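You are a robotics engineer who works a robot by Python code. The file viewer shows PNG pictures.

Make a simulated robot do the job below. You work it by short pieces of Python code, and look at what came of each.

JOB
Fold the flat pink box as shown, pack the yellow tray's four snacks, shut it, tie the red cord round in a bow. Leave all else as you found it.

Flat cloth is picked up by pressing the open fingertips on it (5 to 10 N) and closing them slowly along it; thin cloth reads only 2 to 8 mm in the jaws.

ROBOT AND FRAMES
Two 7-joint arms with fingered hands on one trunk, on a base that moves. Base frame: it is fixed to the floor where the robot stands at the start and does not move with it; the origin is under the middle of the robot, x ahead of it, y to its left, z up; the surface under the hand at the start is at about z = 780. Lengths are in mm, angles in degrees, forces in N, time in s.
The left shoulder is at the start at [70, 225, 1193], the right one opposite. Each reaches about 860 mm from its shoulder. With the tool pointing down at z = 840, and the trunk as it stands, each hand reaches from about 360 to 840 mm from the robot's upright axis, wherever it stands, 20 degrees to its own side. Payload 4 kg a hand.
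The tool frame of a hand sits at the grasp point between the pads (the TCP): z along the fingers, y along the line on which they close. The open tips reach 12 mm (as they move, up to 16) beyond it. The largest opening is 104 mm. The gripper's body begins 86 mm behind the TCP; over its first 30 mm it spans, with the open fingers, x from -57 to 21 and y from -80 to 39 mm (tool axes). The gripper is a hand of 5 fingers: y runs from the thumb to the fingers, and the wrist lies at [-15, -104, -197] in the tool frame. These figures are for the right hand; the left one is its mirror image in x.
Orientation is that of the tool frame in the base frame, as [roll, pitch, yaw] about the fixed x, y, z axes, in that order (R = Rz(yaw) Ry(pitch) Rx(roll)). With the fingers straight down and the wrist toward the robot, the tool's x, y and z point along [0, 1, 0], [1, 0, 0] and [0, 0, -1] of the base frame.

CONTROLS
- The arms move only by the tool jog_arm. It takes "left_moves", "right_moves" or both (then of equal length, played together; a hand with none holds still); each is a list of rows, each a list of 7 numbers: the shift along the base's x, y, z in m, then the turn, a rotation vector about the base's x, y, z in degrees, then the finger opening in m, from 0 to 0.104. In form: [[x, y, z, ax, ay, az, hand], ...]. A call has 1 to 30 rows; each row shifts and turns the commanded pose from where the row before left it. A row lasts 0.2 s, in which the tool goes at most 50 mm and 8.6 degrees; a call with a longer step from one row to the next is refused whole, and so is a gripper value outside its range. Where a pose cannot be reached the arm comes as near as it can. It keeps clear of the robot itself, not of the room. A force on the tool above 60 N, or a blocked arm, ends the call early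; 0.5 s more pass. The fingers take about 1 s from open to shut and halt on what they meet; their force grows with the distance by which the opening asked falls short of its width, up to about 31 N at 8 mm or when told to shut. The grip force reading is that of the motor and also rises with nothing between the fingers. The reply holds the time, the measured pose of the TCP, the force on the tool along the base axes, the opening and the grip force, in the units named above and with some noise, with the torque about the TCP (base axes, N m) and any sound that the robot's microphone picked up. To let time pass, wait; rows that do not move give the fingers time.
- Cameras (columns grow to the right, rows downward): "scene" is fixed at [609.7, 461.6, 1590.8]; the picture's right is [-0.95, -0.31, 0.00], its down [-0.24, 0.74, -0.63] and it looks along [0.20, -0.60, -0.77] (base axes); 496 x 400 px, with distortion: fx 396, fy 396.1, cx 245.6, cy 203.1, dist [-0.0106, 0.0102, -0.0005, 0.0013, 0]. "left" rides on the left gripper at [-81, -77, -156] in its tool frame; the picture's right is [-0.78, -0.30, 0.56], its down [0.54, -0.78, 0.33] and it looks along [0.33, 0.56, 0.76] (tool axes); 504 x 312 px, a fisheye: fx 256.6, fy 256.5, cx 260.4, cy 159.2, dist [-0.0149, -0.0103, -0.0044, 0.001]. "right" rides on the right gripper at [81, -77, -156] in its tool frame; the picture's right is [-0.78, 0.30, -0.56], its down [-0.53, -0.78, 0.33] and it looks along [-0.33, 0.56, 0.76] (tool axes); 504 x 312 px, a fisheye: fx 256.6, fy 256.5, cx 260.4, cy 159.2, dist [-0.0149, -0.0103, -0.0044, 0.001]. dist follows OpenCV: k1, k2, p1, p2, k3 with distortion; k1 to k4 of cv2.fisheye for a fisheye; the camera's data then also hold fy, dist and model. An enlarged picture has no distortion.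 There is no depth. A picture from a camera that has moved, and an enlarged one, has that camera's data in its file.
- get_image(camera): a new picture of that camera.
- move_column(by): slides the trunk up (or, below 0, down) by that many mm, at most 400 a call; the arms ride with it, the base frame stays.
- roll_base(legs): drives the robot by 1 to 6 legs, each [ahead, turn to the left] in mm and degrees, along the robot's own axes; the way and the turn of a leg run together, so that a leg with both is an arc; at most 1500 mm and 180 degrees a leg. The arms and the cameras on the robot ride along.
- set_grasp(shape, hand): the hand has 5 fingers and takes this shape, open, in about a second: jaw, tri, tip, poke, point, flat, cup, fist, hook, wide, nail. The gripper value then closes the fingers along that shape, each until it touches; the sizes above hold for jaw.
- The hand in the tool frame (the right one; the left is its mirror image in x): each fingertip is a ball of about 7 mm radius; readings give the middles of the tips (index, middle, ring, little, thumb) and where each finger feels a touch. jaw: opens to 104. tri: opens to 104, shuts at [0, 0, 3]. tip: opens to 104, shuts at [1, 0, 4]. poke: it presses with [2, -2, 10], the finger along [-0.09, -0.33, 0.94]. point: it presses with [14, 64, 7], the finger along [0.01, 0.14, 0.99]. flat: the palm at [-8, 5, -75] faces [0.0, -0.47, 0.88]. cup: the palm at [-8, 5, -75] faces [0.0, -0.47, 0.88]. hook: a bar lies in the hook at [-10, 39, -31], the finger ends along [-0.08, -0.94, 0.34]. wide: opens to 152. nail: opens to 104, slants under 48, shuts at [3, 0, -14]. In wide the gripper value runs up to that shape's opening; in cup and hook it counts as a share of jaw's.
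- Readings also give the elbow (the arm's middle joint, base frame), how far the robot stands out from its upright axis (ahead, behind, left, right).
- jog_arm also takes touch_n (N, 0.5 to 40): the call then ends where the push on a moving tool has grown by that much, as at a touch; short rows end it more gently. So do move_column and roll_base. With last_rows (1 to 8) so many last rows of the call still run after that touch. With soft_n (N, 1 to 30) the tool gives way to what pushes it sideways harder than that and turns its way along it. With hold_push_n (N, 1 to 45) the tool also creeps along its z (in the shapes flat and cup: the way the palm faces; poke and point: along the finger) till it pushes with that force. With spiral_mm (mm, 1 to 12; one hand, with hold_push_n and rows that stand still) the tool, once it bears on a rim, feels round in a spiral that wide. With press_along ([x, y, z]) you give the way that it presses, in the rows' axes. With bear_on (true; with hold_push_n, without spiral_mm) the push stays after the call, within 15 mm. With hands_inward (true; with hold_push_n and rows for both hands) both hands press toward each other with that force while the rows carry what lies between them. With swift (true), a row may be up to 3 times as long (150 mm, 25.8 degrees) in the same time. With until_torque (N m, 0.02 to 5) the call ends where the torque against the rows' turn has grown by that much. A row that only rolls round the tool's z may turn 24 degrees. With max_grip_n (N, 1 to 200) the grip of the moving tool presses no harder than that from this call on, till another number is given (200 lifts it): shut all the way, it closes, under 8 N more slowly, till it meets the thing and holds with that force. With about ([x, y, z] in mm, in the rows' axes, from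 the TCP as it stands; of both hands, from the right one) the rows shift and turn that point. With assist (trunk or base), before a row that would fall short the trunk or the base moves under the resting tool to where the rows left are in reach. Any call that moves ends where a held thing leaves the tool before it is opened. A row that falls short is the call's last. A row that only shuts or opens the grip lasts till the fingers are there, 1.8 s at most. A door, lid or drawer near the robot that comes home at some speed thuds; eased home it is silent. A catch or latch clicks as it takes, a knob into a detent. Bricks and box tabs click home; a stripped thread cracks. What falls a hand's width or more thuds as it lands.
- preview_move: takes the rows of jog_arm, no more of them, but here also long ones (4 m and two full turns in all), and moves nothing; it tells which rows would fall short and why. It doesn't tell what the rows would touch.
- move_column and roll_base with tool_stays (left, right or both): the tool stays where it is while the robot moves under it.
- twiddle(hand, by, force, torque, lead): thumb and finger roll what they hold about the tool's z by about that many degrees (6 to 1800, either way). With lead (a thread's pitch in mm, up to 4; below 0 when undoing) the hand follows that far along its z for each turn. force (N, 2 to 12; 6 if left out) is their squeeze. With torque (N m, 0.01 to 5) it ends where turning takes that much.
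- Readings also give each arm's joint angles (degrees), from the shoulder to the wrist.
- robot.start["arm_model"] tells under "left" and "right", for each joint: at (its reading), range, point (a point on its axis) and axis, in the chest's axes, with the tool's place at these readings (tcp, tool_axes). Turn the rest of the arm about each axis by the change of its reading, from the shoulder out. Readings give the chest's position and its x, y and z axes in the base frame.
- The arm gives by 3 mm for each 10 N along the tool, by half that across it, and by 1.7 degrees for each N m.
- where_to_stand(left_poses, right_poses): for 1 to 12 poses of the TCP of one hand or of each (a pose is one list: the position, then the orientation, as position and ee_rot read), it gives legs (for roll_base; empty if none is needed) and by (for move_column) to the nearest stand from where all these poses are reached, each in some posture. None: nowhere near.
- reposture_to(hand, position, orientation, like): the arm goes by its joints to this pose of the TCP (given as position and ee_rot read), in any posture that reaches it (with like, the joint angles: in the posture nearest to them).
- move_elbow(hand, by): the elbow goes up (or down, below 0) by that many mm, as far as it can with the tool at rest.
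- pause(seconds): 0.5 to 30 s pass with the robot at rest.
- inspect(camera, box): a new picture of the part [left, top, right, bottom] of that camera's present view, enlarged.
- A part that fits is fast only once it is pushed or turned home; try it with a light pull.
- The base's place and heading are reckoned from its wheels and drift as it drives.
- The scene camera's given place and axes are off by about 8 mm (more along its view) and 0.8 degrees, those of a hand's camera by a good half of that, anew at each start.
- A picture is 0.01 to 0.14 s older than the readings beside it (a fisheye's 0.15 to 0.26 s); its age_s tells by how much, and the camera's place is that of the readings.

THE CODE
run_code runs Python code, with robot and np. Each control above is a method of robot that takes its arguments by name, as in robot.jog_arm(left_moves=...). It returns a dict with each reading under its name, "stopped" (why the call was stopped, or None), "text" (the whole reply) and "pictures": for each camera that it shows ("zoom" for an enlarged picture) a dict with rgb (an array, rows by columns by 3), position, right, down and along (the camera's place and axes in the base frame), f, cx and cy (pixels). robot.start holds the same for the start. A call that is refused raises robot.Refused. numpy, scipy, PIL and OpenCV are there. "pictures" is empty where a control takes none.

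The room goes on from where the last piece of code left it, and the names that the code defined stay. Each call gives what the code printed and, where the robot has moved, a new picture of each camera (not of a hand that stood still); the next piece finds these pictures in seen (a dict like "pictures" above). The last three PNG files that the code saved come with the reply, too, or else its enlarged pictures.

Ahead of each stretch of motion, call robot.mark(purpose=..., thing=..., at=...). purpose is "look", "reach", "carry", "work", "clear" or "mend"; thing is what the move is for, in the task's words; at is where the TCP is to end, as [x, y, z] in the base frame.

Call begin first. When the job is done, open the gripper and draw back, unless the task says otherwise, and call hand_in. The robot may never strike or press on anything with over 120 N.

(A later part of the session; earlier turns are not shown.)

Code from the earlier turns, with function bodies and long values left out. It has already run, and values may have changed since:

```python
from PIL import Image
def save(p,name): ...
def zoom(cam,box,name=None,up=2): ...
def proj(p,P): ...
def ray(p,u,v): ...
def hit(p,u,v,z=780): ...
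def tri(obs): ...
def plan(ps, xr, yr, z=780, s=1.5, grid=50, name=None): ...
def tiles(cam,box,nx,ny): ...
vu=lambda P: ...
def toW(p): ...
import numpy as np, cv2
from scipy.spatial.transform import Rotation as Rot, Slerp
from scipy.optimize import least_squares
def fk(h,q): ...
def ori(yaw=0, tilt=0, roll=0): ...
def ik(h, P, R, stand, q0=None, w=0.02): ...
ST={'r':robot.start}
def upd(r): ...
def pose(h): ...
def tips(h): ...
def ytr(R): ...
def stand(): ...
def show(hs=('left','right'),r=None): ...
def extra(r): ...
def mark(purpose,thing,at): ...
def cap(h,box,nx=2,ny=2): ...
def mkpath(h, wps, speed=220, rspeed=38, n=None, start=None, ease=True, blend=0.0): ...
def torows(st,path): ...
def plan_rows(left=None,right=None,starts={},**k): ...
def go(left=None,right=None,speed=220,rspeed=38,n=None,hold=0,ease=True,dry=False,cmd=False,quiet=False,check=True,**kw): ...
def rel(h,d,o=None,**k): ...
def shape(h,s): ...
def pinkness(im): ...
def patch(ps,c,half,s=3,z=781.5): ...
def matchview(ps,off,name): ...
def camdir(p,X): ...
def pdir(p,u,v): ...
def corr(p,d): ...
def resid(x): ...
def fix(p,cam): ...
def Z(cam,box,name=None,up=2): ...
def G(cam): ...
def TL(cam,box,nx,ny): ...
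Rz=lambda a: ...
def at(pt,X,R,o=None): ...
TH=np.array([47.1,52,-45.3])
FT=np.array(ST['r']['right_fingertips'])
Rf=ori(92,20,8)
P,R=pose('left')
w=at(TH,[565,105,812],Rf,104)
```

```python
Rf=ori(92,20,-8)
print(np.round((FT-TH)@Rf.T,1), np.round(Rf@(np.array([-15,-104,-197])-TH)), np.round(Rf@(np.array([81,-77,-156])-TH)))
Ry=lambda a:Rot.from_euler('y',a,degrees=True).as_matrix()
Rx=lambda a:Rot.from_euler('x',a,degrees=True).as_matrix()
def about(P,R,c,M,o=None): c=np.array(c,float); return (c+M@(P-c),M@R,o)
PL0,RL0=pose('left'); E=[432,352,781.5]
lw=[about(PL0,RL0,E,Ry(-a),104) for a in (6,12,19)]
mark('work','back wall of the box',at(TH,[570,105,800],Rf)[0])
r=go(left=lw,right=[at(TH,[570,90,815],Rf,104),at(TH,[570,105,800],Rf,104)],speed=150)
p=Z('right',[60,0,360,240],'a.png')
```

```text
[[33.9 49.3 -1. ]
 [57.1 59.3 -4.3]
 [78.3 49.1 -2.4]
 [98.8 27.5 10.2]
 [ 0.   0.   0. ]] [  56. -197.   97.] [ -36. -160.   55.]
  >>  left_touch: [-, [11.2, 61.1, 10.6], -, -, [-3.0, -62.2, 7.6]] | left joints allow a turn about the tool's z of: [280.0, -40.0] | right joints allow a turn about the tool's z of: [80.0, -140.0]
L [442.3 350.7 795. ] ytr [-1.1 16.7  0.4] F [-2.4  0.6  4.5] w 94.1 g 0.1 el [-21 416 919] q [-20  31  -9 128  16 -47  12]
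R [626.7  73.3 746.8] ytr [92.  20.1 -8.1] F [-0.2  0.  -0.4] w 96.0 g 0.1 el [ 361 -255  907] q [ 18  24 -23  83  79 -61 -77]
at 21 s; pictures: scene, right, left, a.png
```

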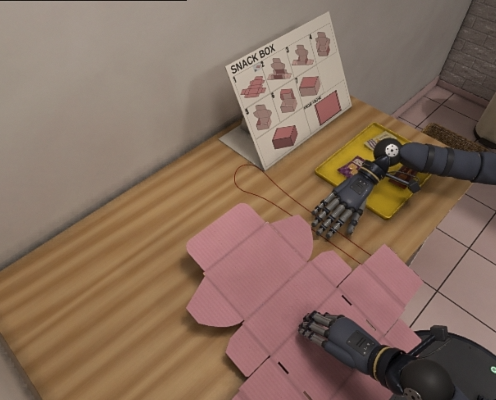

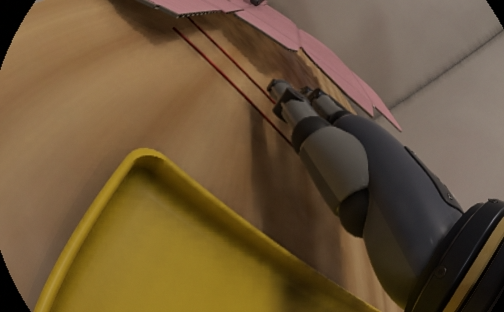

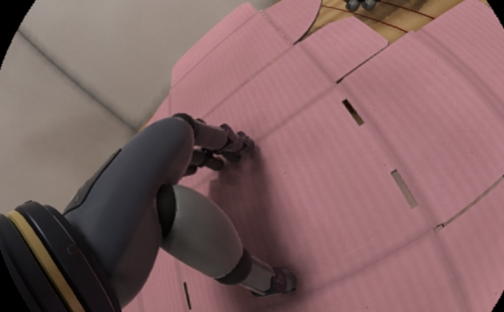

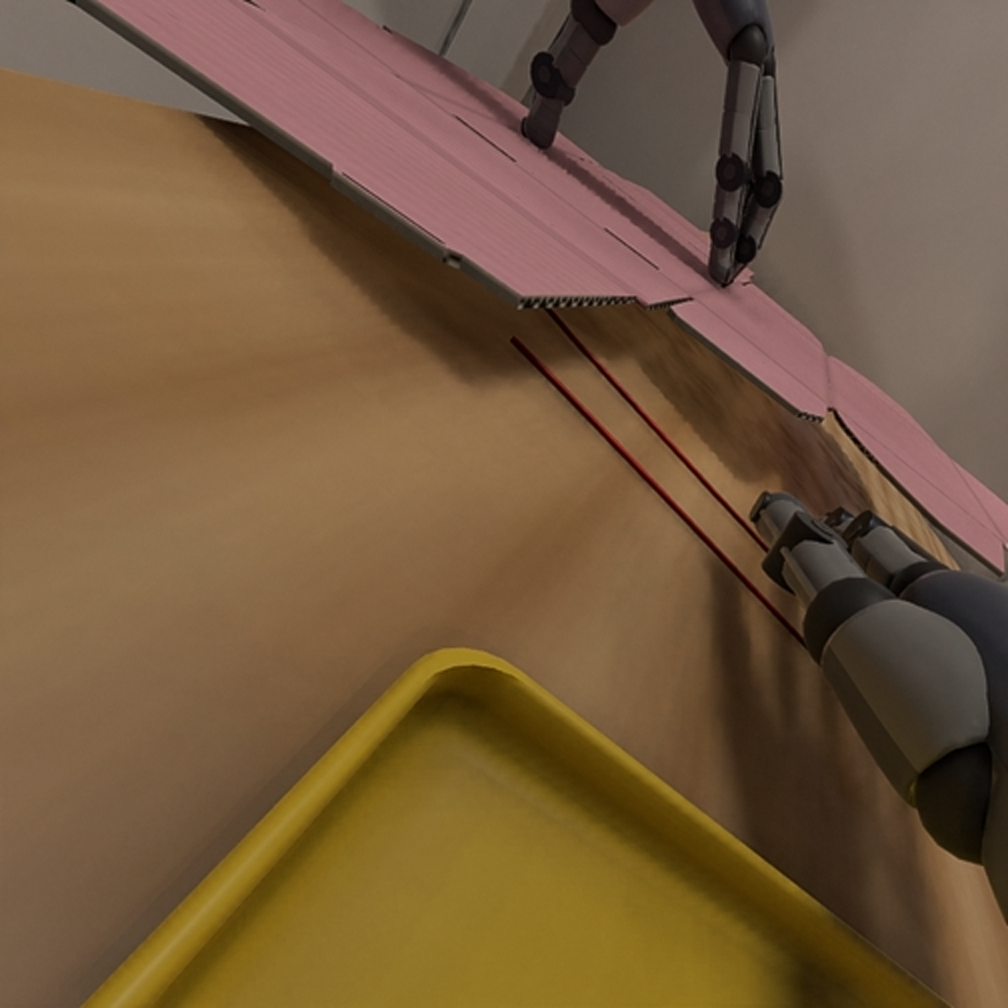

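```python
print(np.round(tips('left'),1))
mark('reach','back wall of the box',at(TH,[572,275,795],Rf)[0])
r=go(right=[at(TH,[572,150,796],Rf,104),at(TH,[572,275,795],Rf,104)],speed=130)
p=Z('right',[60,0,360,240],'a.png',up=1.5)
mark('work','back wall of the box',PL0+[33,0,0])
r=go(left=[about(PL0,RL0,E,Ry(-9),104),(PL0+[0,0,-0.5],RL0,104)],speed=100,rspeed=25)
p=Z('right',[60,0,360,240],'b.png',up=1.5)
```

```text
[[500.1 343.8 809.2]
 [501.1 361.6 808.7]
 [500.3 377.3 812.2]
 [493.1 392.6 829.5]
 [388.2 351.8 777.7]]
  >>  left_touch: [-, [9.3, 61.1, 11.2], -, -, [-3.1, -61.1, 8.5]] | right joints allow a turn about the tool's z of: [50.0, -70.0]
R [628.5 242.3 742. ] ytr [92.1 20.1 -8. ] F [ 0.9 -0.1 -0.8] w 96.0 g 0.0 el [ 400 -135  917] q [ 30   6 -35  66  69 -51 -70]
  >>  left_touch: [-, [7.2, 60.8, 11.7], -, -, -] | left joints allow a turn about the tool's z of: [220.0, -90.0]
L [451.7 352.  794.8] ytr [-1.1 -0.1  0.7] F [-3.4  0.1  6.7] w 101.2 g 0.0 el [ 55 434 911] q [ -4  31 -15 125  22 -73  13]
at 25 s; pictures: scene, right, left, a.png, b.png
```

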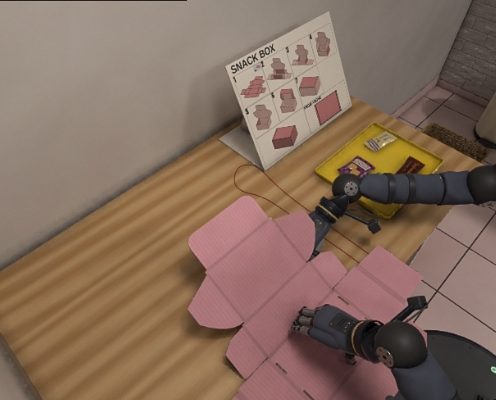

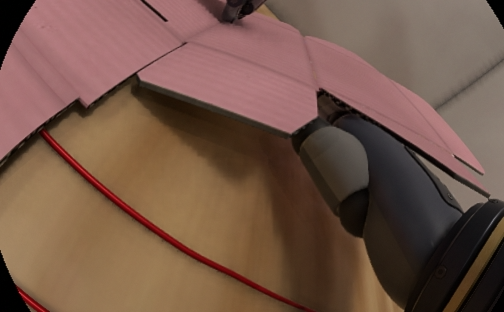

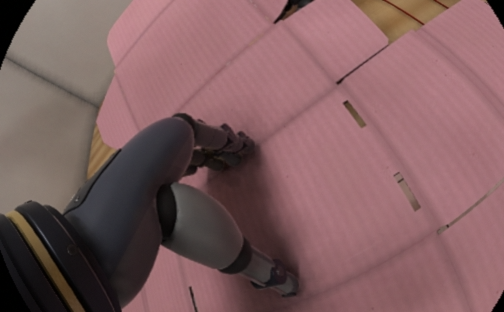

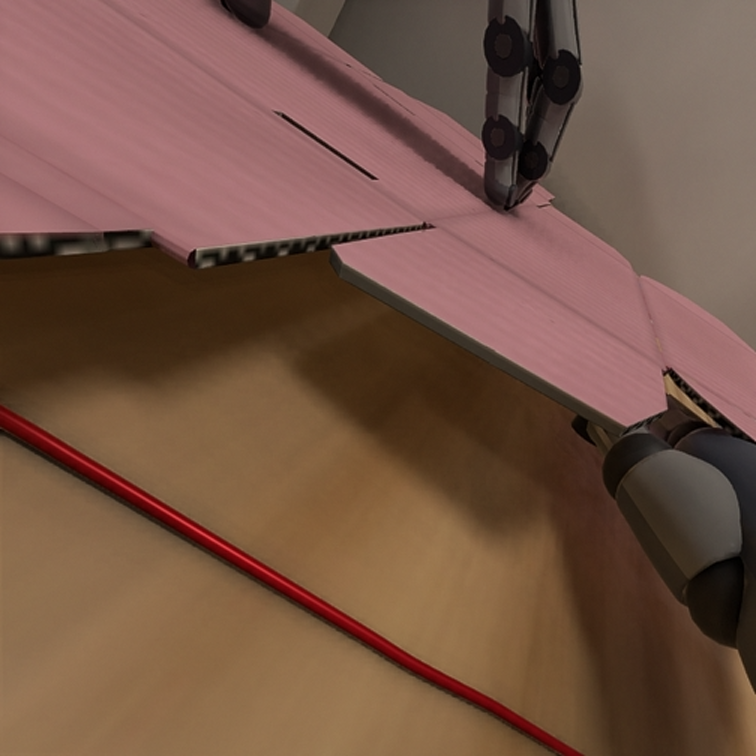

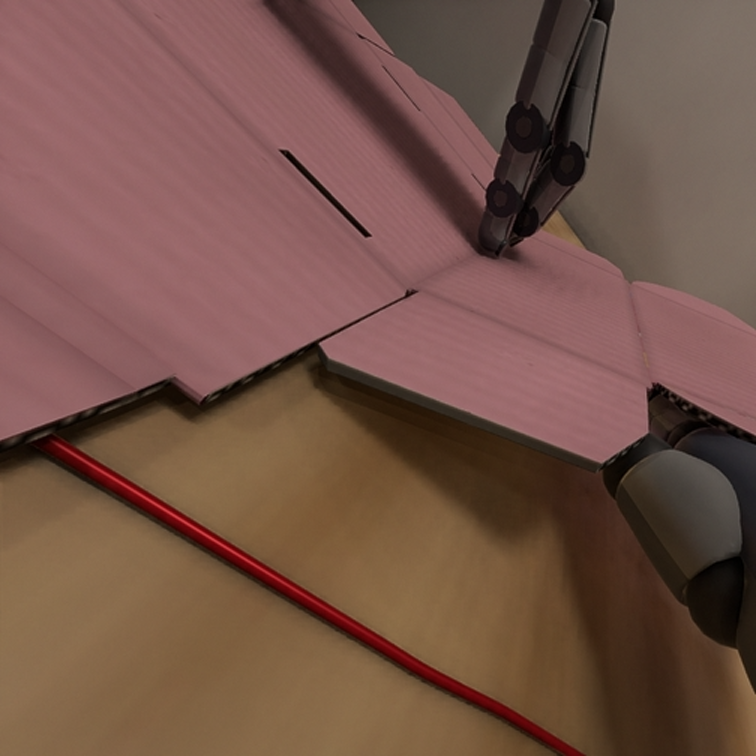

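```python
PL,RL=pose('left'); PR,RR=pose('right')
r=go(left=[(PL+[34,0,-1],RL,104)],right=[(PR+[33,0,0],RR,104)],speed=60)
o=plan([Z('left',[190,0,504,312])],(340,640),(140,560),z=782,s=2,grid=20,name='a.png')
```

```text
>>  left_touch: [-, [9.7, 62.9, 11.3], -, -, -] | left joints allow a turn about the tool's z of: [210.0, -90.0] | right joints allow a turn about the tool's z of: [50.0, -40.0]
L [484.4 352.7 792.9] ytr [-1.1 -0.2  0.8] F [-3.2  0.4  5.6] w 98.6 g 0.0 el [ 90 431 902] q [  2  29 -17 119  22 -74  12]
R [659.7 243.  741.9] ytr [92.1 20.2 -7.8] F [ 2.  -1.2 -2.7] w 96.0 g 0.1 el [ 424 -116  935] q [ 35   4 -33  56  73 -52 -77]
at 26 s; pictures: scene, right, left, a.png
```

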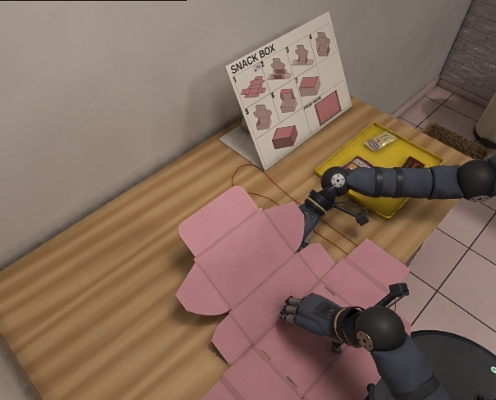

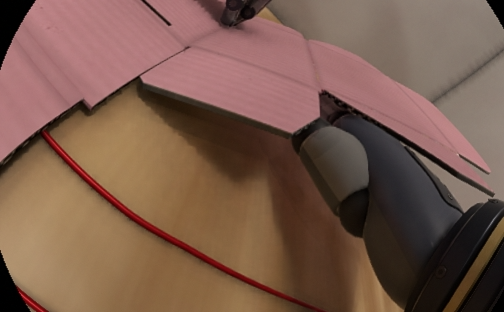

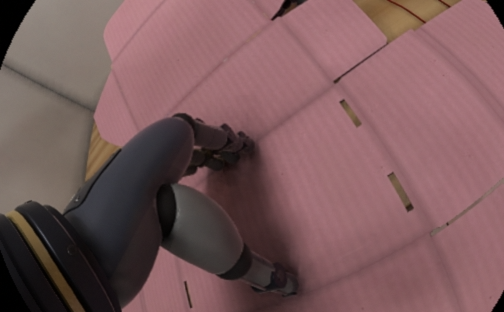

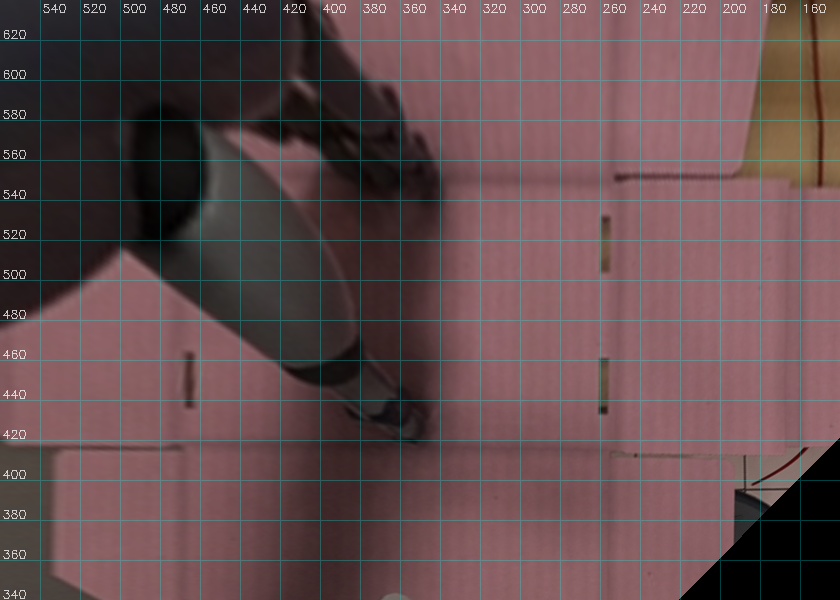

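```python
PK={'right':np.array([2,-2,10.]),'left':np.array([-2,-2,10.])}
Rp=ori(0,24)
mark('reach','base of the box',[488,350,790])
go(left=[(PL+[30,0,22],RL,104),at(PK['left'],[488,350,815],Rp,104)],quiet=True)
shape('left','poke')
go(left=[at(PK['left'],[488,350,795],Rp,104)],quiet=True)
r=go(left=[at(PK['left'],[488,350,770],Rp,104)],speed=25,ease=False,touch_n=12)
print(np.round(tips('left'),1))
p=Z('right',[60,0,360,240],'a.png',up=1.5)
```

```text
left poke 0.0 [[-0.4, 7.0, 4.7], [8.8, -3.2, -41.4], [24.6, -6.0, -51.5], [37.9, -9.1, -55.0], [-11.6, 2.1, -36.4]]
  >> stopped in row 6 (left hand): the force on the tool changed by as much as was asked; the commanded pose now lies on the row's line, as far along as the tool got left_touch: [[-4.0, 1.3, 8.9], -, -, -, -] | left joints allow a turn about the tool's z of: [290.0, -30.0] | stopped in row 6 (left hand): the force on the tool changed by as much as was asked; the commanded pose now lies on the row's line, as far along as the tool got
L [487.6 350.5 792.4] ytr [ 0.1 24.5 -0.3] F [0.4 0.8 4.8] w 0.0 g 0.0 el [ -1 393 904] q [-16  27 -11 121  13 -37  11]
[[489.  348.6 789.4]
 [464.6 359.4 833.5]
 [458.  375.6 839.5]
 [454.6 388.2 845.7]
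 [467.5 344.6 828.6]]
at 32 s; pictures: scene, left, a.png
```

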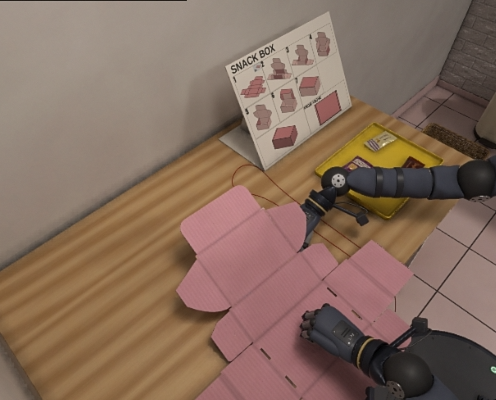

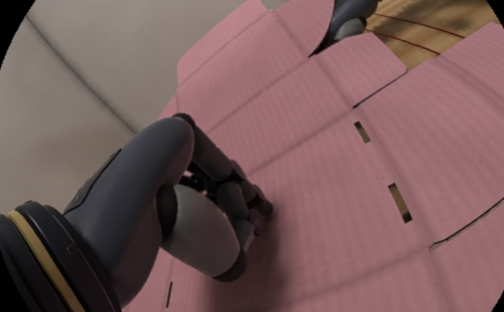

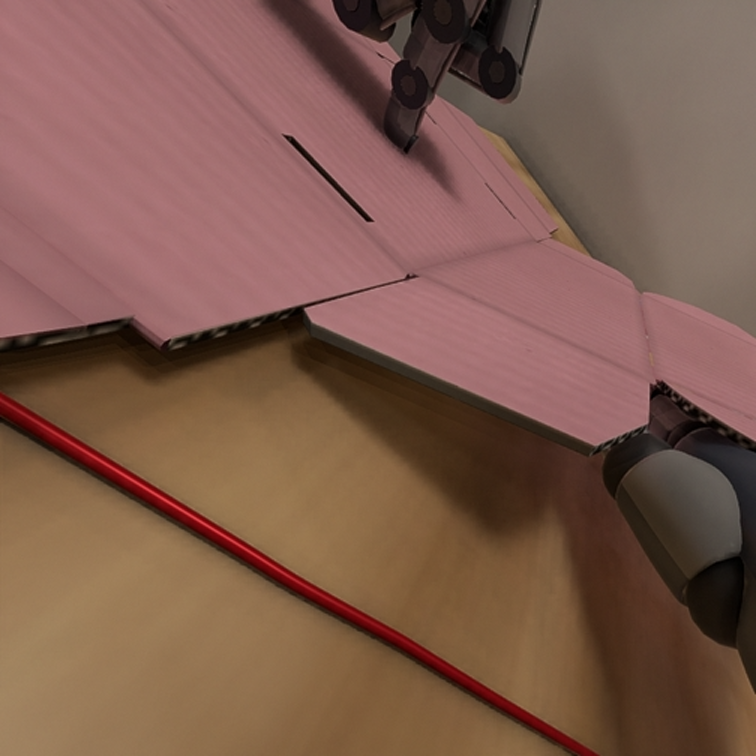

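```python
r=upd(robot.jog_arm(left_moves=[[0,0,0,0,0,0,0.104]]*4,hold_push_n=18,bear_on=True)); extra(r); show(('left',))
def arcv(C,phi,r,d,sgn=1):
    f=np.radians(phi); return np.array([C[0]+sgn*(r*np.cos(f)+d*np.sin(f)),C[1]+r*np.sin(f)-d*np.cos(f)])
CB=(550,783)
def backw(phi,r,u=275): x=arcv(CB,phi,r,11.5); return at(TH,[x[0],u,x[1]],Rf,104)
mark('work','back wall of the box',backw(112,65)[0])
r=go(right=[backw(35,57),backw(48,62),backw(62,65),backw(75,65)],speed=60,hold=3); show(('left',))
p=Z('right',[60,0,360,240],'a.png',up=1.5)
```

```text
>>  left_mean force: [-1.54, 0.18, 12.21] | left_still pressing with: 18 | left_touch: [[-3.8, 1.8, 8.9], -, -, -, -] | right_mean force: [0.74, -0.4, -2.95] | left joints allow a turn about the tool's z of: [50.0, -30.0]
L [486.1 350.1 790. ] ytr [ 0.1 25.3 -0.4] F [-3.3 -0.3 15.9] w 0.0 g 0.2 el [  1 394 901] q [-16  27 -11 120  13 -35  11]
  >>  left_mean force: [-7.42, 2.15, 17.69] | left_still pressing with: 18 | left_touch: [[-4.8, 3.8, 10.0], -, -, -, -] | right_mean force: [2.46, -1.25, -1.74] | right_touch: [-, -, -, -, [48.0, 63.7, -48.6]] | right joints allow a turn about the tool's z of: [50.0, -120.0]
R [633.6 241.9 792.2] ytr [91.9 20.1 -8.1] F [ 3.2 -0.7 -1.4] w 96.0 g 0.0 el [ 413 -138  922] q [ 32   8 -35  73  66 -55 -62]
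L [486.2 351.5 789.8] ytr [-0.  25.3 -0.5] F [-7.6 -1.3 18.4] w 0.0 g 0.0 el [  2 399 903] q [-16  27 -11 120  13 -35  11]
at 36 s; pictures: scene, right, left, a.png
```

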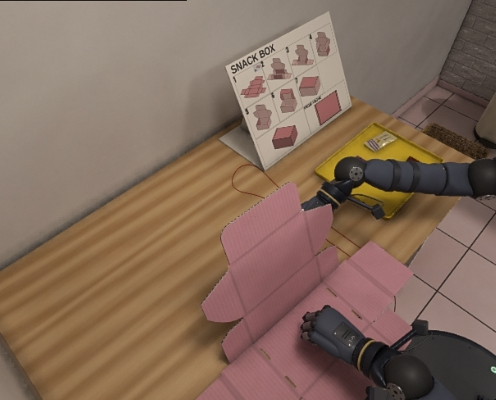

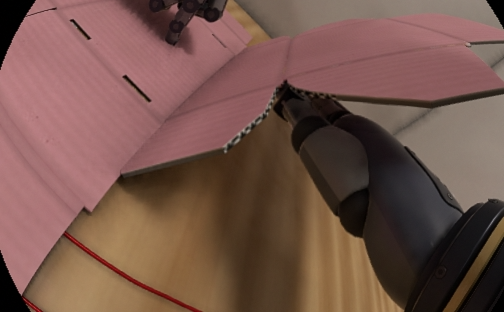

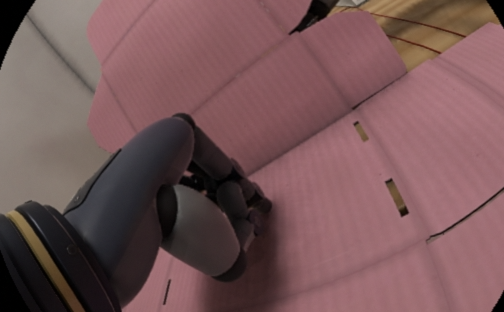

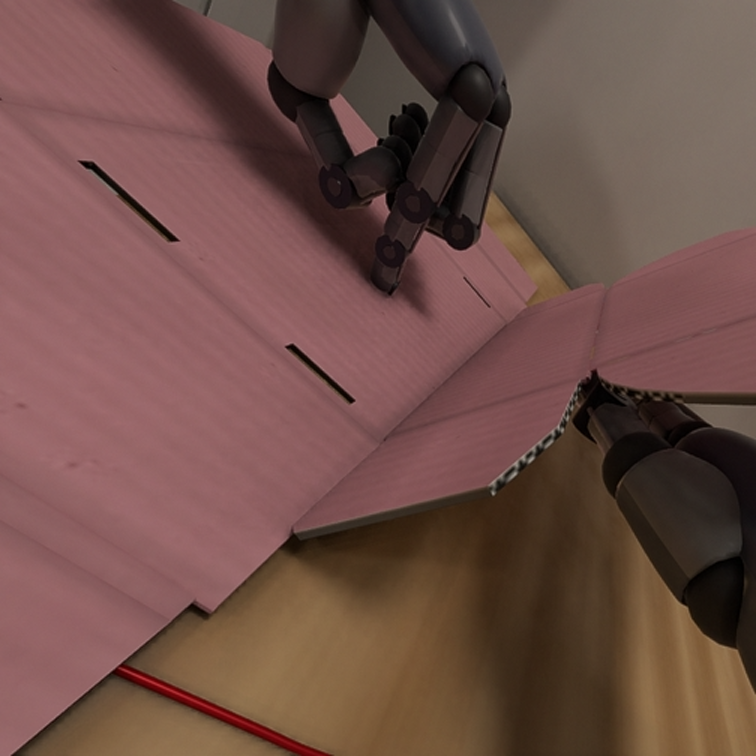

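```python
lib4=r'''
def mir(p): return [(a,-b) for a,b in p]
def mia(p): return [(-a,b) for a,b in p]
ear=[(-69.5,105.3),(-69.5,164),(-73,167.5),(-131,167.5),(-145,143),(-148.5,105.3)]
dust=[(152,97),(155,115),(163,133),(180,152),(207,172),(248,172),(274,97)]
side=[(-67.5,108),(-68.5,192),(68.5,192),(67.5,108)]; strip=[(-64.5,192),(-64.5,198.5),(64.5,198.5),(64.5,192)]
inner=[(-64.5,198.5),(-62,279.5),(-48,279.5),(-46,282.5),(-24,282.5),(-22,279.5),(22,279.5),(24,282.5),(46,282.5),(48,279.5),(62,279.5),(64.5,198.5)]
PAN={'base':(None,None,None,[(-67.5,-108),(-67.5,108),(67.5,108),(67.5,-108)]),
 'F':('base',(-67.5,0),(0,1,0),[(-67.5,105.3),(-150.5,105.3),(-150.5,11),(-140,0),(-150.5,-11),(-150.5,-105.3),(-67.5,-105.3)]),
 'B':('base',(67.5,0),(0,-1,0),[(67.5,105.3),(150.5,105.3),(150.5,-105.3),(67.5,-105.3)]),
 'FL':('F',(0,105.3),(1,0,0),ear),'FR':('F',(0,-105.3),(-1,0,0),mir(ear)),'BL':('B',(0,105.3),(1,0,0),mia(ear)),'BR':('B',(0,-105.3),(-1,0,0),mia(mir(ear))),
 'lid':('B',(150.5,0),(0,-1,0),[(150.5,97),(281.5,97),(281.5,-97),(150.5,-97)]),
 'DL':('lid',(0,97),(1,0,0),dust),'DR':('lid',(0,-97),(-1,0,0),mir(dust)),
 'T':('lid',(281.5,0),(0,-1,0),[(281.5,93),(338,93),(353,87),(359.5,71),(359.5,-71),(353,-87),(338,-93),(281.5,-93)]),
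 'SL':('base',(0,108),(1,0,0),side),'SR':('base',(0,-108),(-1,0,0),mir(side)),
 'TL':('SL',(0,192),(1,0,0),strip),'TR':('SR',(0,-192),(-1,0,0),mir(strip)),
 'IL':('TL',(0,198.5),(1,0,0),inner),'IR':('TR',(0,-198.5),(-1,0,0),mir(inner))}
def ptf(B,n):
    par,hp,ax,_=PAN[n]
    if par is None: return Rot.from_euler('ZYX',[B['yaw'],B.get('pitch',0),B.get('roll',0)],degrees=True).as_matrix(),np.array([B['x'],B['y'],B['z']])
    R,t=ptf(B,par); ang=B.get(n,0)
    if n in('TL','TR','IL','IR'): ang=B.get('I'+n[1],0)/2+(B.get('T'+n[1],0) if n[0]=='T' else -B.get('T'+n[1],0))
    M=Rot.from_rotvec(np.radians(ang)*np.array(ax,float)).as_matrix(); h=np.array([hp[0],hp[1],0.])
    return R@M,R@(h-M@h)+t
def bp(B,n,a,b,c=0):
    R,t=ptf(B,n); return R@np.array([a,b,c],float)+t
def overlay(p,B,name,up=2,pans=None):
    im=cv2.resize(p['rgb'],None,fx=up,fy=up,interpolation=cv2.INTER_CUBIC).copy()
    pol=[(n,PAN[n][3]) for n in (pans or PAN)]+[('base',[(s*21.3,t*99.7),(s*49.3,t*99.7),(s*49.3,t*104.2),(s*21.3,t*104.2)]) for s in(1,-1) for t in(1,-1)]
    for n,poly in pol:
        X=np.array([bp(B,n,*q) for q in poly+poly[:1]]); X=np.concatenate([np.linspace(X[i],X[i+1],8) for i in range(len(X)-1)])
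        X=X[(X-p['position'])@p['along']>15]
        if len(X)>1: cv2.polylines(im,[np.round(((proj(p,X)+.5)*up-.5).clip(-5000,5000)*16).astype(np.int32)],False,(0,255,255),1,cv2.LINE_AA,4)
    Image.fromarray(im).save(name)
def fitbox(B,cl,free,up=2):
    def f(x):
        C=dict(B); C.update(zip(free,x)); e=[]
        for p,uv,n,ab in cl:
            X=bp(C,n,*ab); d=ray(p,(uv[0]+.5)/up-.5,(uv[1]+.5)/up-.5); e+=list(np.cross(X-p['position'],d))
        return np.r_[e,0.003*(x-x0)]
    x0=np.array([B.get(k,0.) for k in free],float); s=least_squares(f,x0); B.update(zip(free,map(float,s.x)))
    print({k:round(B[k],1) for k in free},'res',np.round(np.linalg.norm(s.fun[:3*len(cl)].reshape(-1,3),axis=1),1))
'''
exec(lib4)
BX=dict(x=483,y=361,z=782.5,yaw=-0.8,B=68,lid=-5)
ps=Z('scene',[180,170,430,400]); overlay(ps,BX,'a.png')
```

```text
at 36 s; pictures: a.png
```

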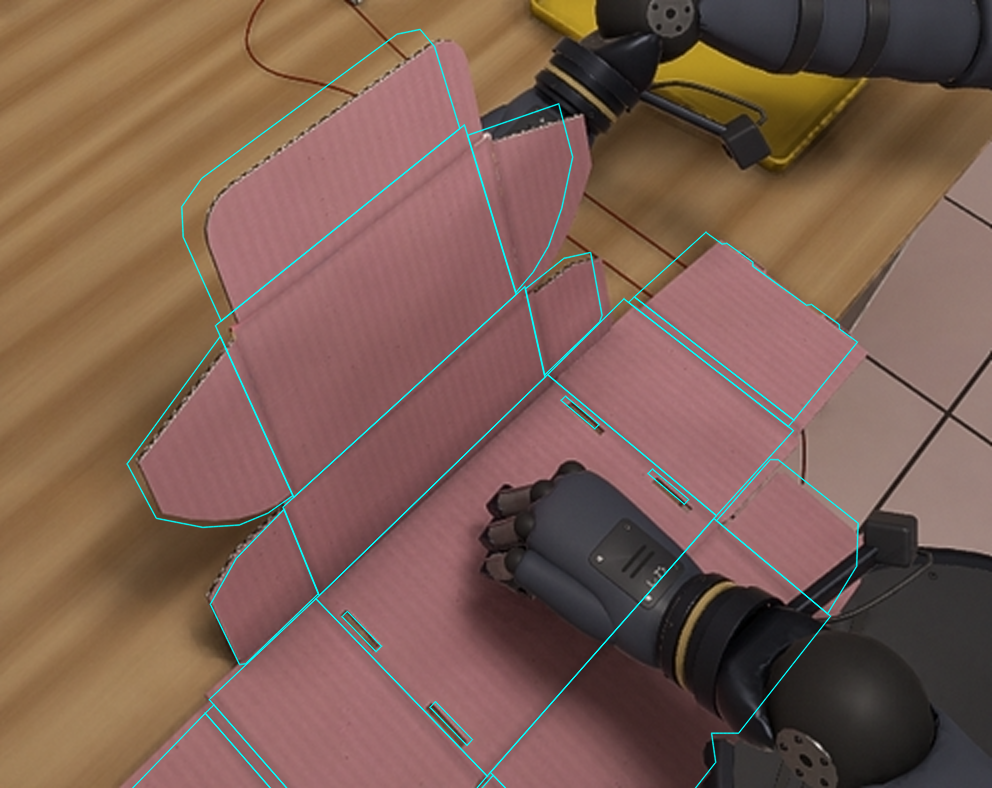

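```python
CB=(548,783)
r=go(right=[backw(88,66,288),backw(102,66,300),backw(116,66,305)],speed=60,hold=3); show(('left',))
ps=Z('scene',[200,190,450,400]); BX.update(B=111,lid=2,yaw=-2.5); overlay(ps,BX,'a.png'); psA=ps
r=go(right=[backw(100,66,305),backw(85,66,305)],speed=60,hold=3); show(('left',))
ps=Z('scene',[200,190,450,400]); BX.update(B=82,lid=0); overlay(ps,BX,'b.png')
```

```text
>>  left_mean force: [-7.97, 2.38, 17.07] | left_still pressing with: 18 | left_touch: [[-3.8, 4.4, 10.2], -, -, -, -] | right_mean force: [2.12, -1.46, 0.37] | right_touch: [-, -, -, -, [48.2, 57.3, -40.7]] | right joints allow a turn about the tool's z of: [40.0, -140.0]
R [585.1 273.9 794.4] ytr [91.8 20.3 -7.9] F [2.3 0.  0.3] w 96.0 g 0.1 el [ 403 -141  917] q [ 31   7 -42  79  60 -50 -51]
L [485.9 351.5 789.7] ytr [-0.  25.3 -0.5] F [-8.3 -1.9 18.5] w 0.0 g 0.1 el [  2 399 903] q [-16  27 -11 120  13 -35  11]
  >>  left_mean force: [-7.81, 2.22, 17.16] | left_still pressing with: 18 | left_touch: [[-3.5, 5.4, 9.5], -, -, -, -] | right_mean force: [1.17, -0.92, -0.3] | right_touch: [-, -, -, -, [50.1, 61.5, -47.3]] | right joints allow a turn about the tool's z of: [50.0, -80.0]
R [620.8 272.2 793.4] ytr [92.1 19.7 -8.4] F [ 1.3 -1.  -0.7] w 96.0 g 0.0 el [ 424 -129  933] q [ 35   6 -41  71  65 -51 -58]
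L [485.9 351.5 789.6] ytr [-0.  25.3 -0.5] F [-7.8 -2.2 17.1] w 0.0 g 0.0 el [  2 399 903] q [-16  27 -11 120  13 -35  11]
at 40 s; pictures: scene, right, a.png, b.png
```

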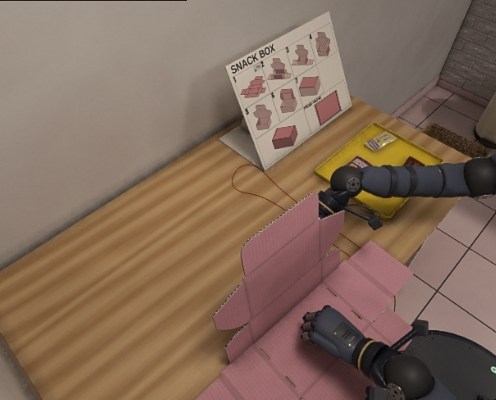

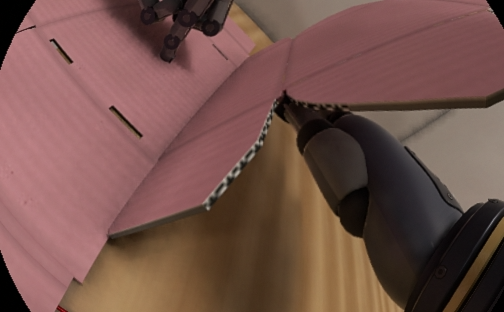

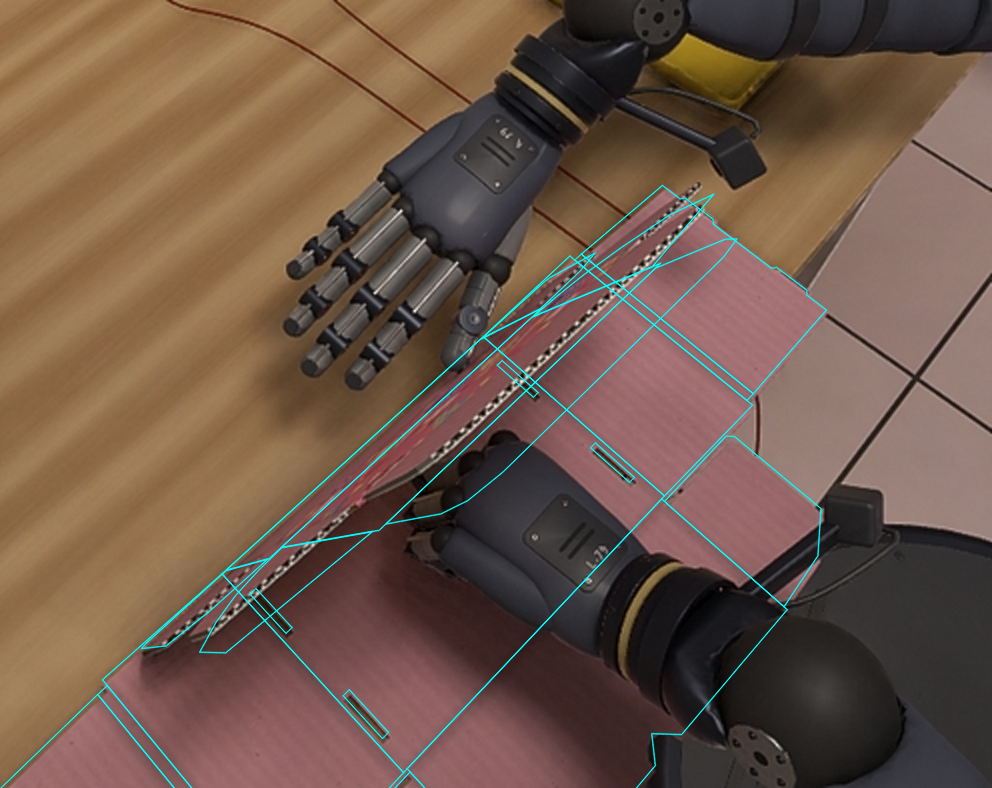

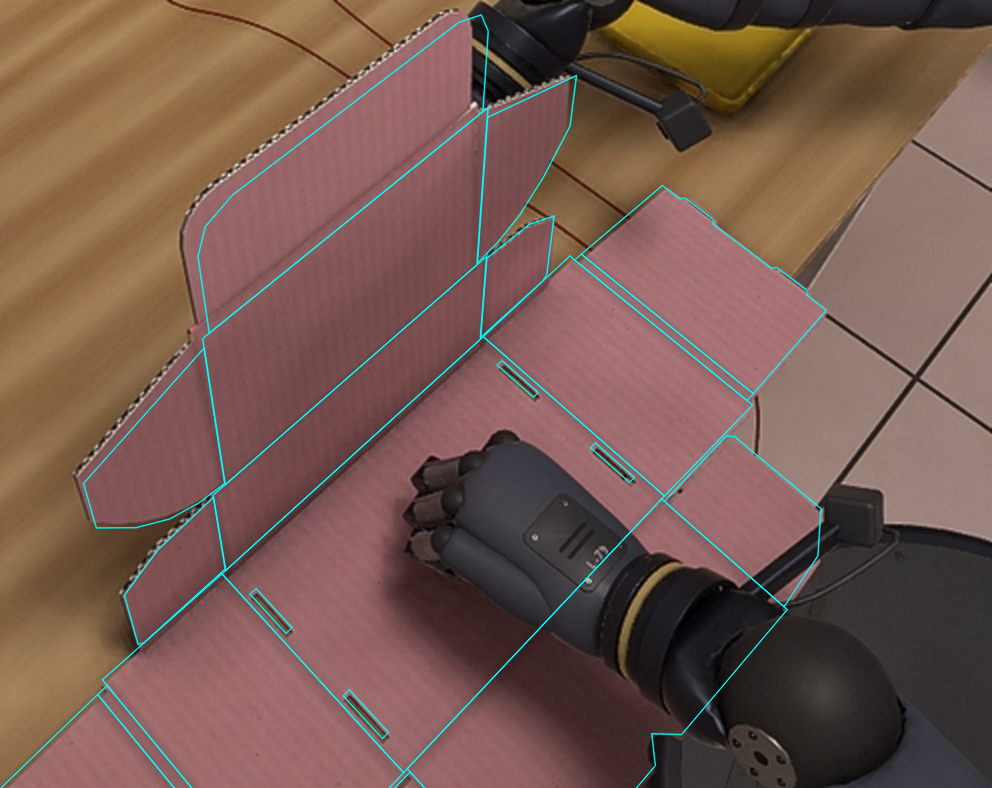

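```python
r=go(right=[backw(70,66,305),backw(55,64,305)],speed=70,hold=3)
Rp=ori(0,41)
mark('reach','base of the box',[452,345,790])
P,R=pose('left')
go(left=[(P+[-3,0,12],R,104),at(PK['left'],[452,345,793],Rp,104)],quiet=True)
r=go(left=[at(PK['left'],[452,345,770],Rp,104)],speed=25,ease=False,touch_n=6,quiet=True)
r=rel('left',[0,0,-6],hold=3)
ps=Z('scene',[160,170,410,400]); BX.update(B=50,lid=-4); overlay(ps,BX,'a.png')
```

```text
>>  left_mean force: [-6.68, 1.58, 16.76] | left_still pressing with: 18 | left_touch: [[-3.1, 6.2, 10.3], -, -, -, -] | right_mean force: [0.01, -0.06, -0.13] | right joints allow a turn about the tool's z of: [50.0, -40.0]
R [652.6 275.8 774.4] ytr [92.2 19.8 -7.7] F [ 0.8  0.3 -0.5] w 96.0 g 0.1 el [ 436 -106  944] q [ 39   3 -39  58  71 -50 -68]
  >> stopped in row 3 (left hand): the force on the tool changed by as much as was asked; the commanded pose now lies on the row's line, as far along as the tool got left_touch: [[-1.6, -1.8, 6.8], -, -, -, -] | left joints allow a turn about the tool's z of: [60.0, -30.0] | stopped in row 3 (left hand): the force on the tool changed by as much as was asked; the commanded pose now lies on the row's line, as far along as the tool got
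  >>  left_mean force: [-1.09, 1.39, 10.39] | left_touch: [[-2.6, -1.7, 7.2], -, -, -, -] | right_mean force: [-0.17, -0.42, -0.29] | left joints allow a turn about the tool's z of: [70.0, -30.0]
L [447.7 348.  788.4] ytr [-0.3 41.6  0.2] F [-1.6  0.5 10.2] w 0.0 g 0.0 el [-65 360 921] q [-31  24  -7 118   8  -5   9]
at 46 s; pictures: scene, right, left, a.png
```

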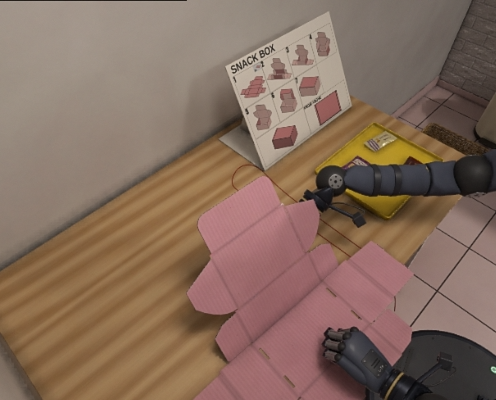

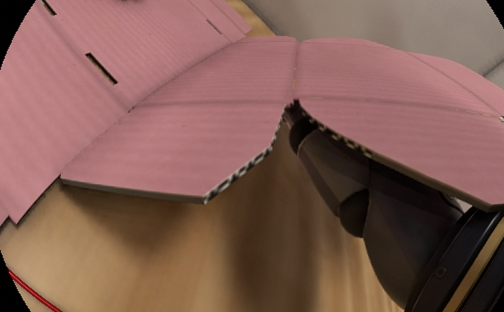

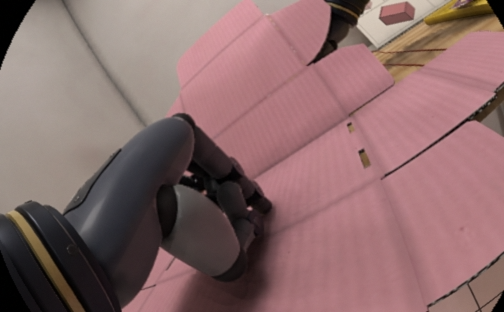

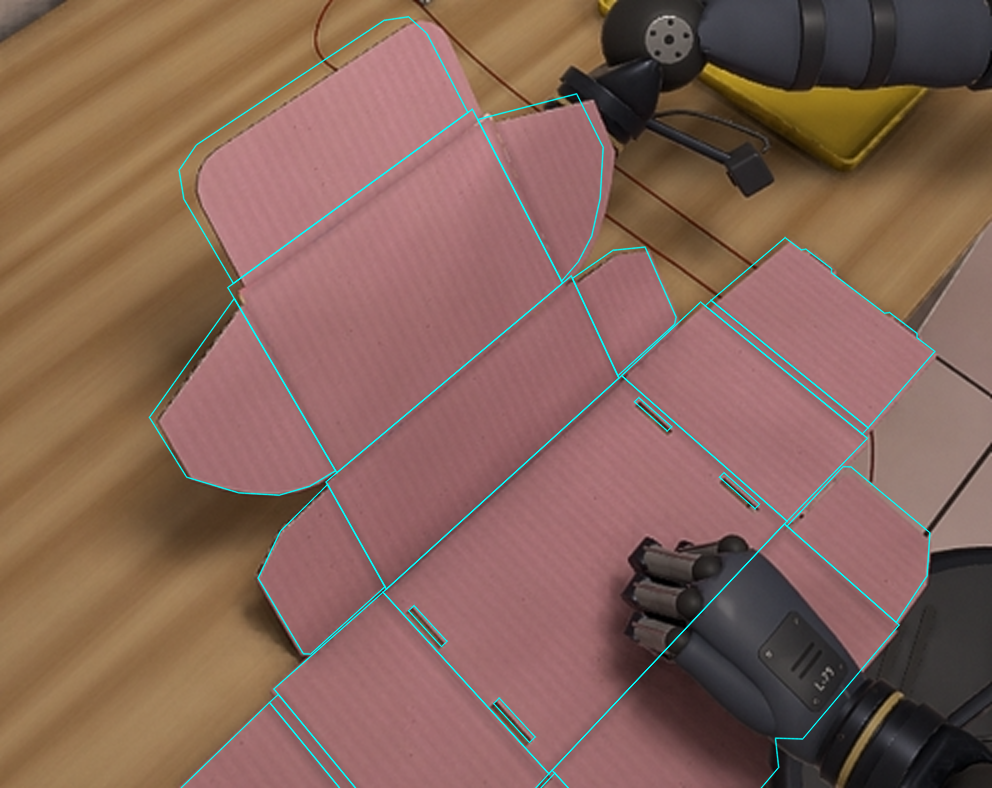

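```python
r=rel('left',[0,0,-3],quiet=True)
mark('work','back wall of the box',backw(146,66,305)[0])
r=go(right=[backw(a,66,305) for a in (70,85,100,115,130,146)],speed=80,hold=3); show(('left',))
BX.update(B=138,lid=2)
pr=Z('right',[60,0,400,260]); overlay(pr,BX,'a.png',up=1.5)
ps=Z('scene',[220,190,470,400]); overlay(ps,BX,'b.png')
```

```text
>>  left_mean force: [-1.21, 1.44, 14.7] | left_touch: [[-2.0, -2.7, 6.2], -, -, -, -] | right_mean force: [2.81, -0.69, 1.55] | right_touch: [-, -, -, -, [47.1, 58.8, -38.9]] | right joints allow a turn about the tool's z of: [40.0, -160.0]
R [556.5 273.6 778.9] ytr [91.8 20.3 -7.7] F [2.8 0.9 1.9] w 96.0 g 0.0 el [ 385 -149  905] q [ 26   8 -44  83  57 -48 -49]
L [447.9 347.7 788.3] ytr [-0.2 41.6  0.2] F [-1.4  1.4 15.9] w 0.0 g 0.0 el [-65 360 921] q [-31  24  -7 118   8  -4   9]
at 49 s; pictures: scene, right, a.png, b.png
```

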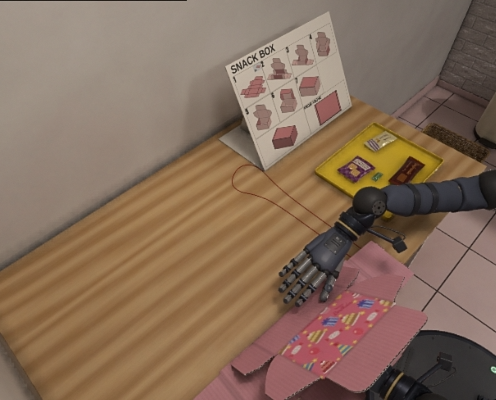

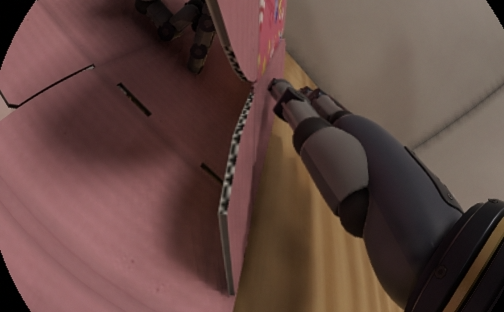

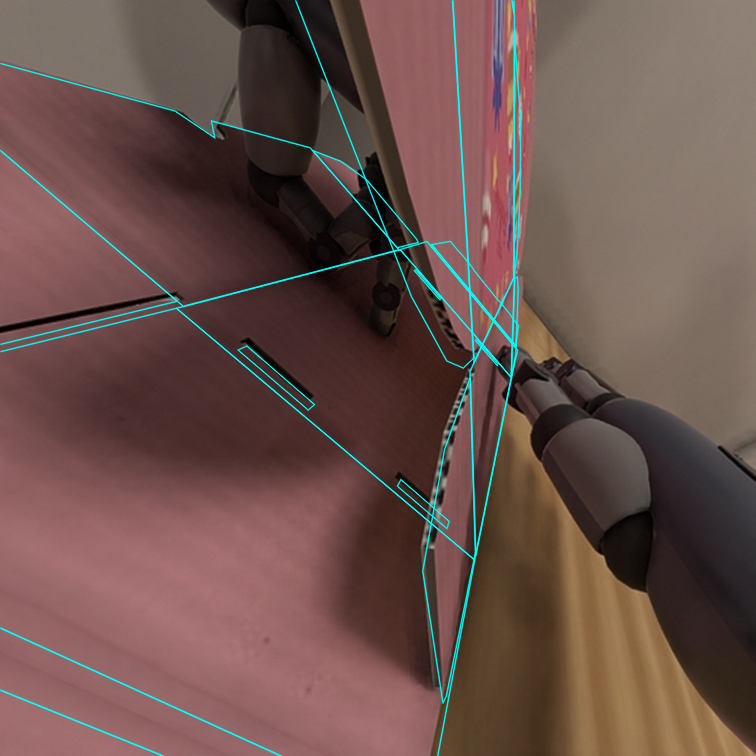

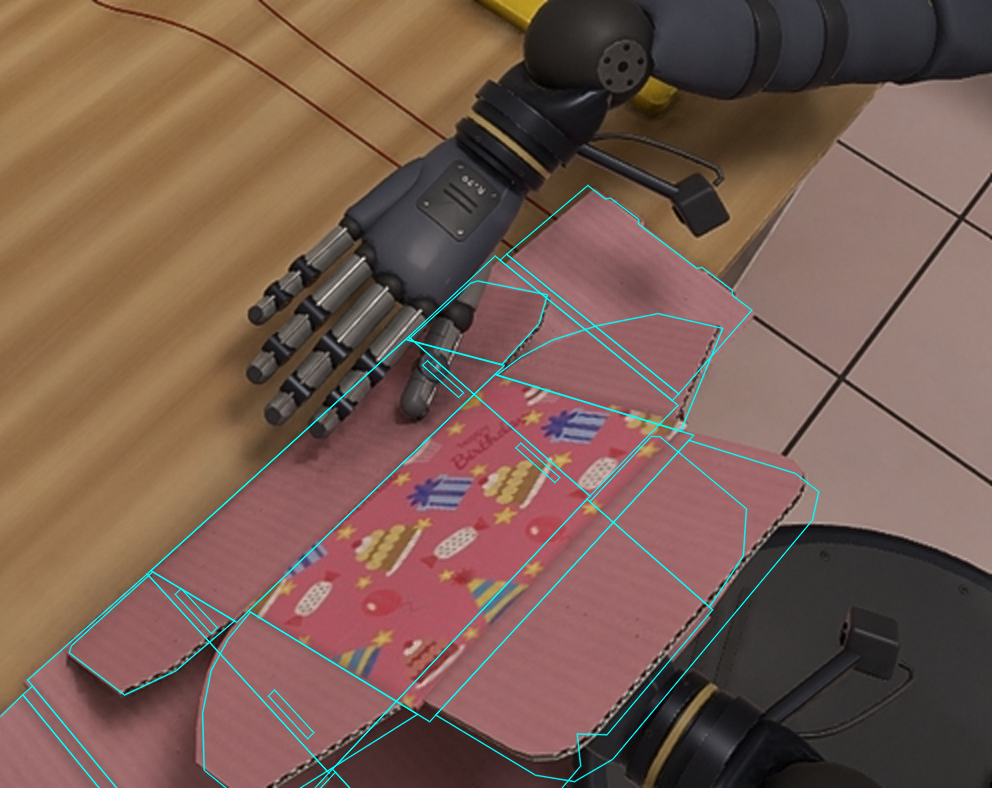

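```python
r=go(right=[backw(152,66,305)],speed=30,hold=2); show(('left',))
BX.update(B=141,lid=-3,x=483.5,y=361,yaw=-2.5)
pr=Z('right',[60,0,400,260]); overlay(pr,BX,'a.png',up=1.5)
mark('clear','back wall of the box',backw(70,66,290)[0])
r=go(right=[backw(a,66,305) for a in (135,115,95)]+[backw(70,66,295)],speed=80,hold=3)
BX.update(B=90,lid=0)
ps=Z('scene',[200,170,450,400]); overlay(ps,BX,'b.png')
```

```text
>>  left_mean force: [0.24, 1.12, 14.66] | left_touch: [[-2.1, -2.2, 6.5], -, -, -, -] | right_mean force: [3.4, -3.37, 6.58] | right_touch: [-, -, -, -, [45.9, 60.1, -41.4]] | right joints allow a turn about the tool's z of: [40.0, -160.0]
R [551.8 274.8 773.3] ytr [91.8 20.8 -7.6] F [ 4.3 -1.9  6.6] w 96.0 g 0.0 el [ 380 -152  905] q [ 26   8 -44  83  58 -48 -50]
L [447.8 347.8 788.5] ytr [-0.1 41.7  0.3] F [-0.1  1.1 14.5] w 0.0 g 0.1 el [-65 360 921] q [-31  24  -7 117   8  -4   9]
  >>  left_mean force: [0.21, 0.39, 14.69] | left_touch: [[-1.9, -1.9, 5.5], -, -, -, -] | right_mean force: [0.04, 0.03, -0.02] | right joints allow a turn about the tool's z of: [50.0, -70.0]
R [635.2 262.2 784. ] ytr [92.6 19.1 -8.5] F [-0.4  0.3 -0.6] w 96.0 g 0.1 el [ 426 -132  934] q [ 36   7 -41  68  68 -51 -61]
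at 53 s; pictures: scene, right, a.png, b.png
```

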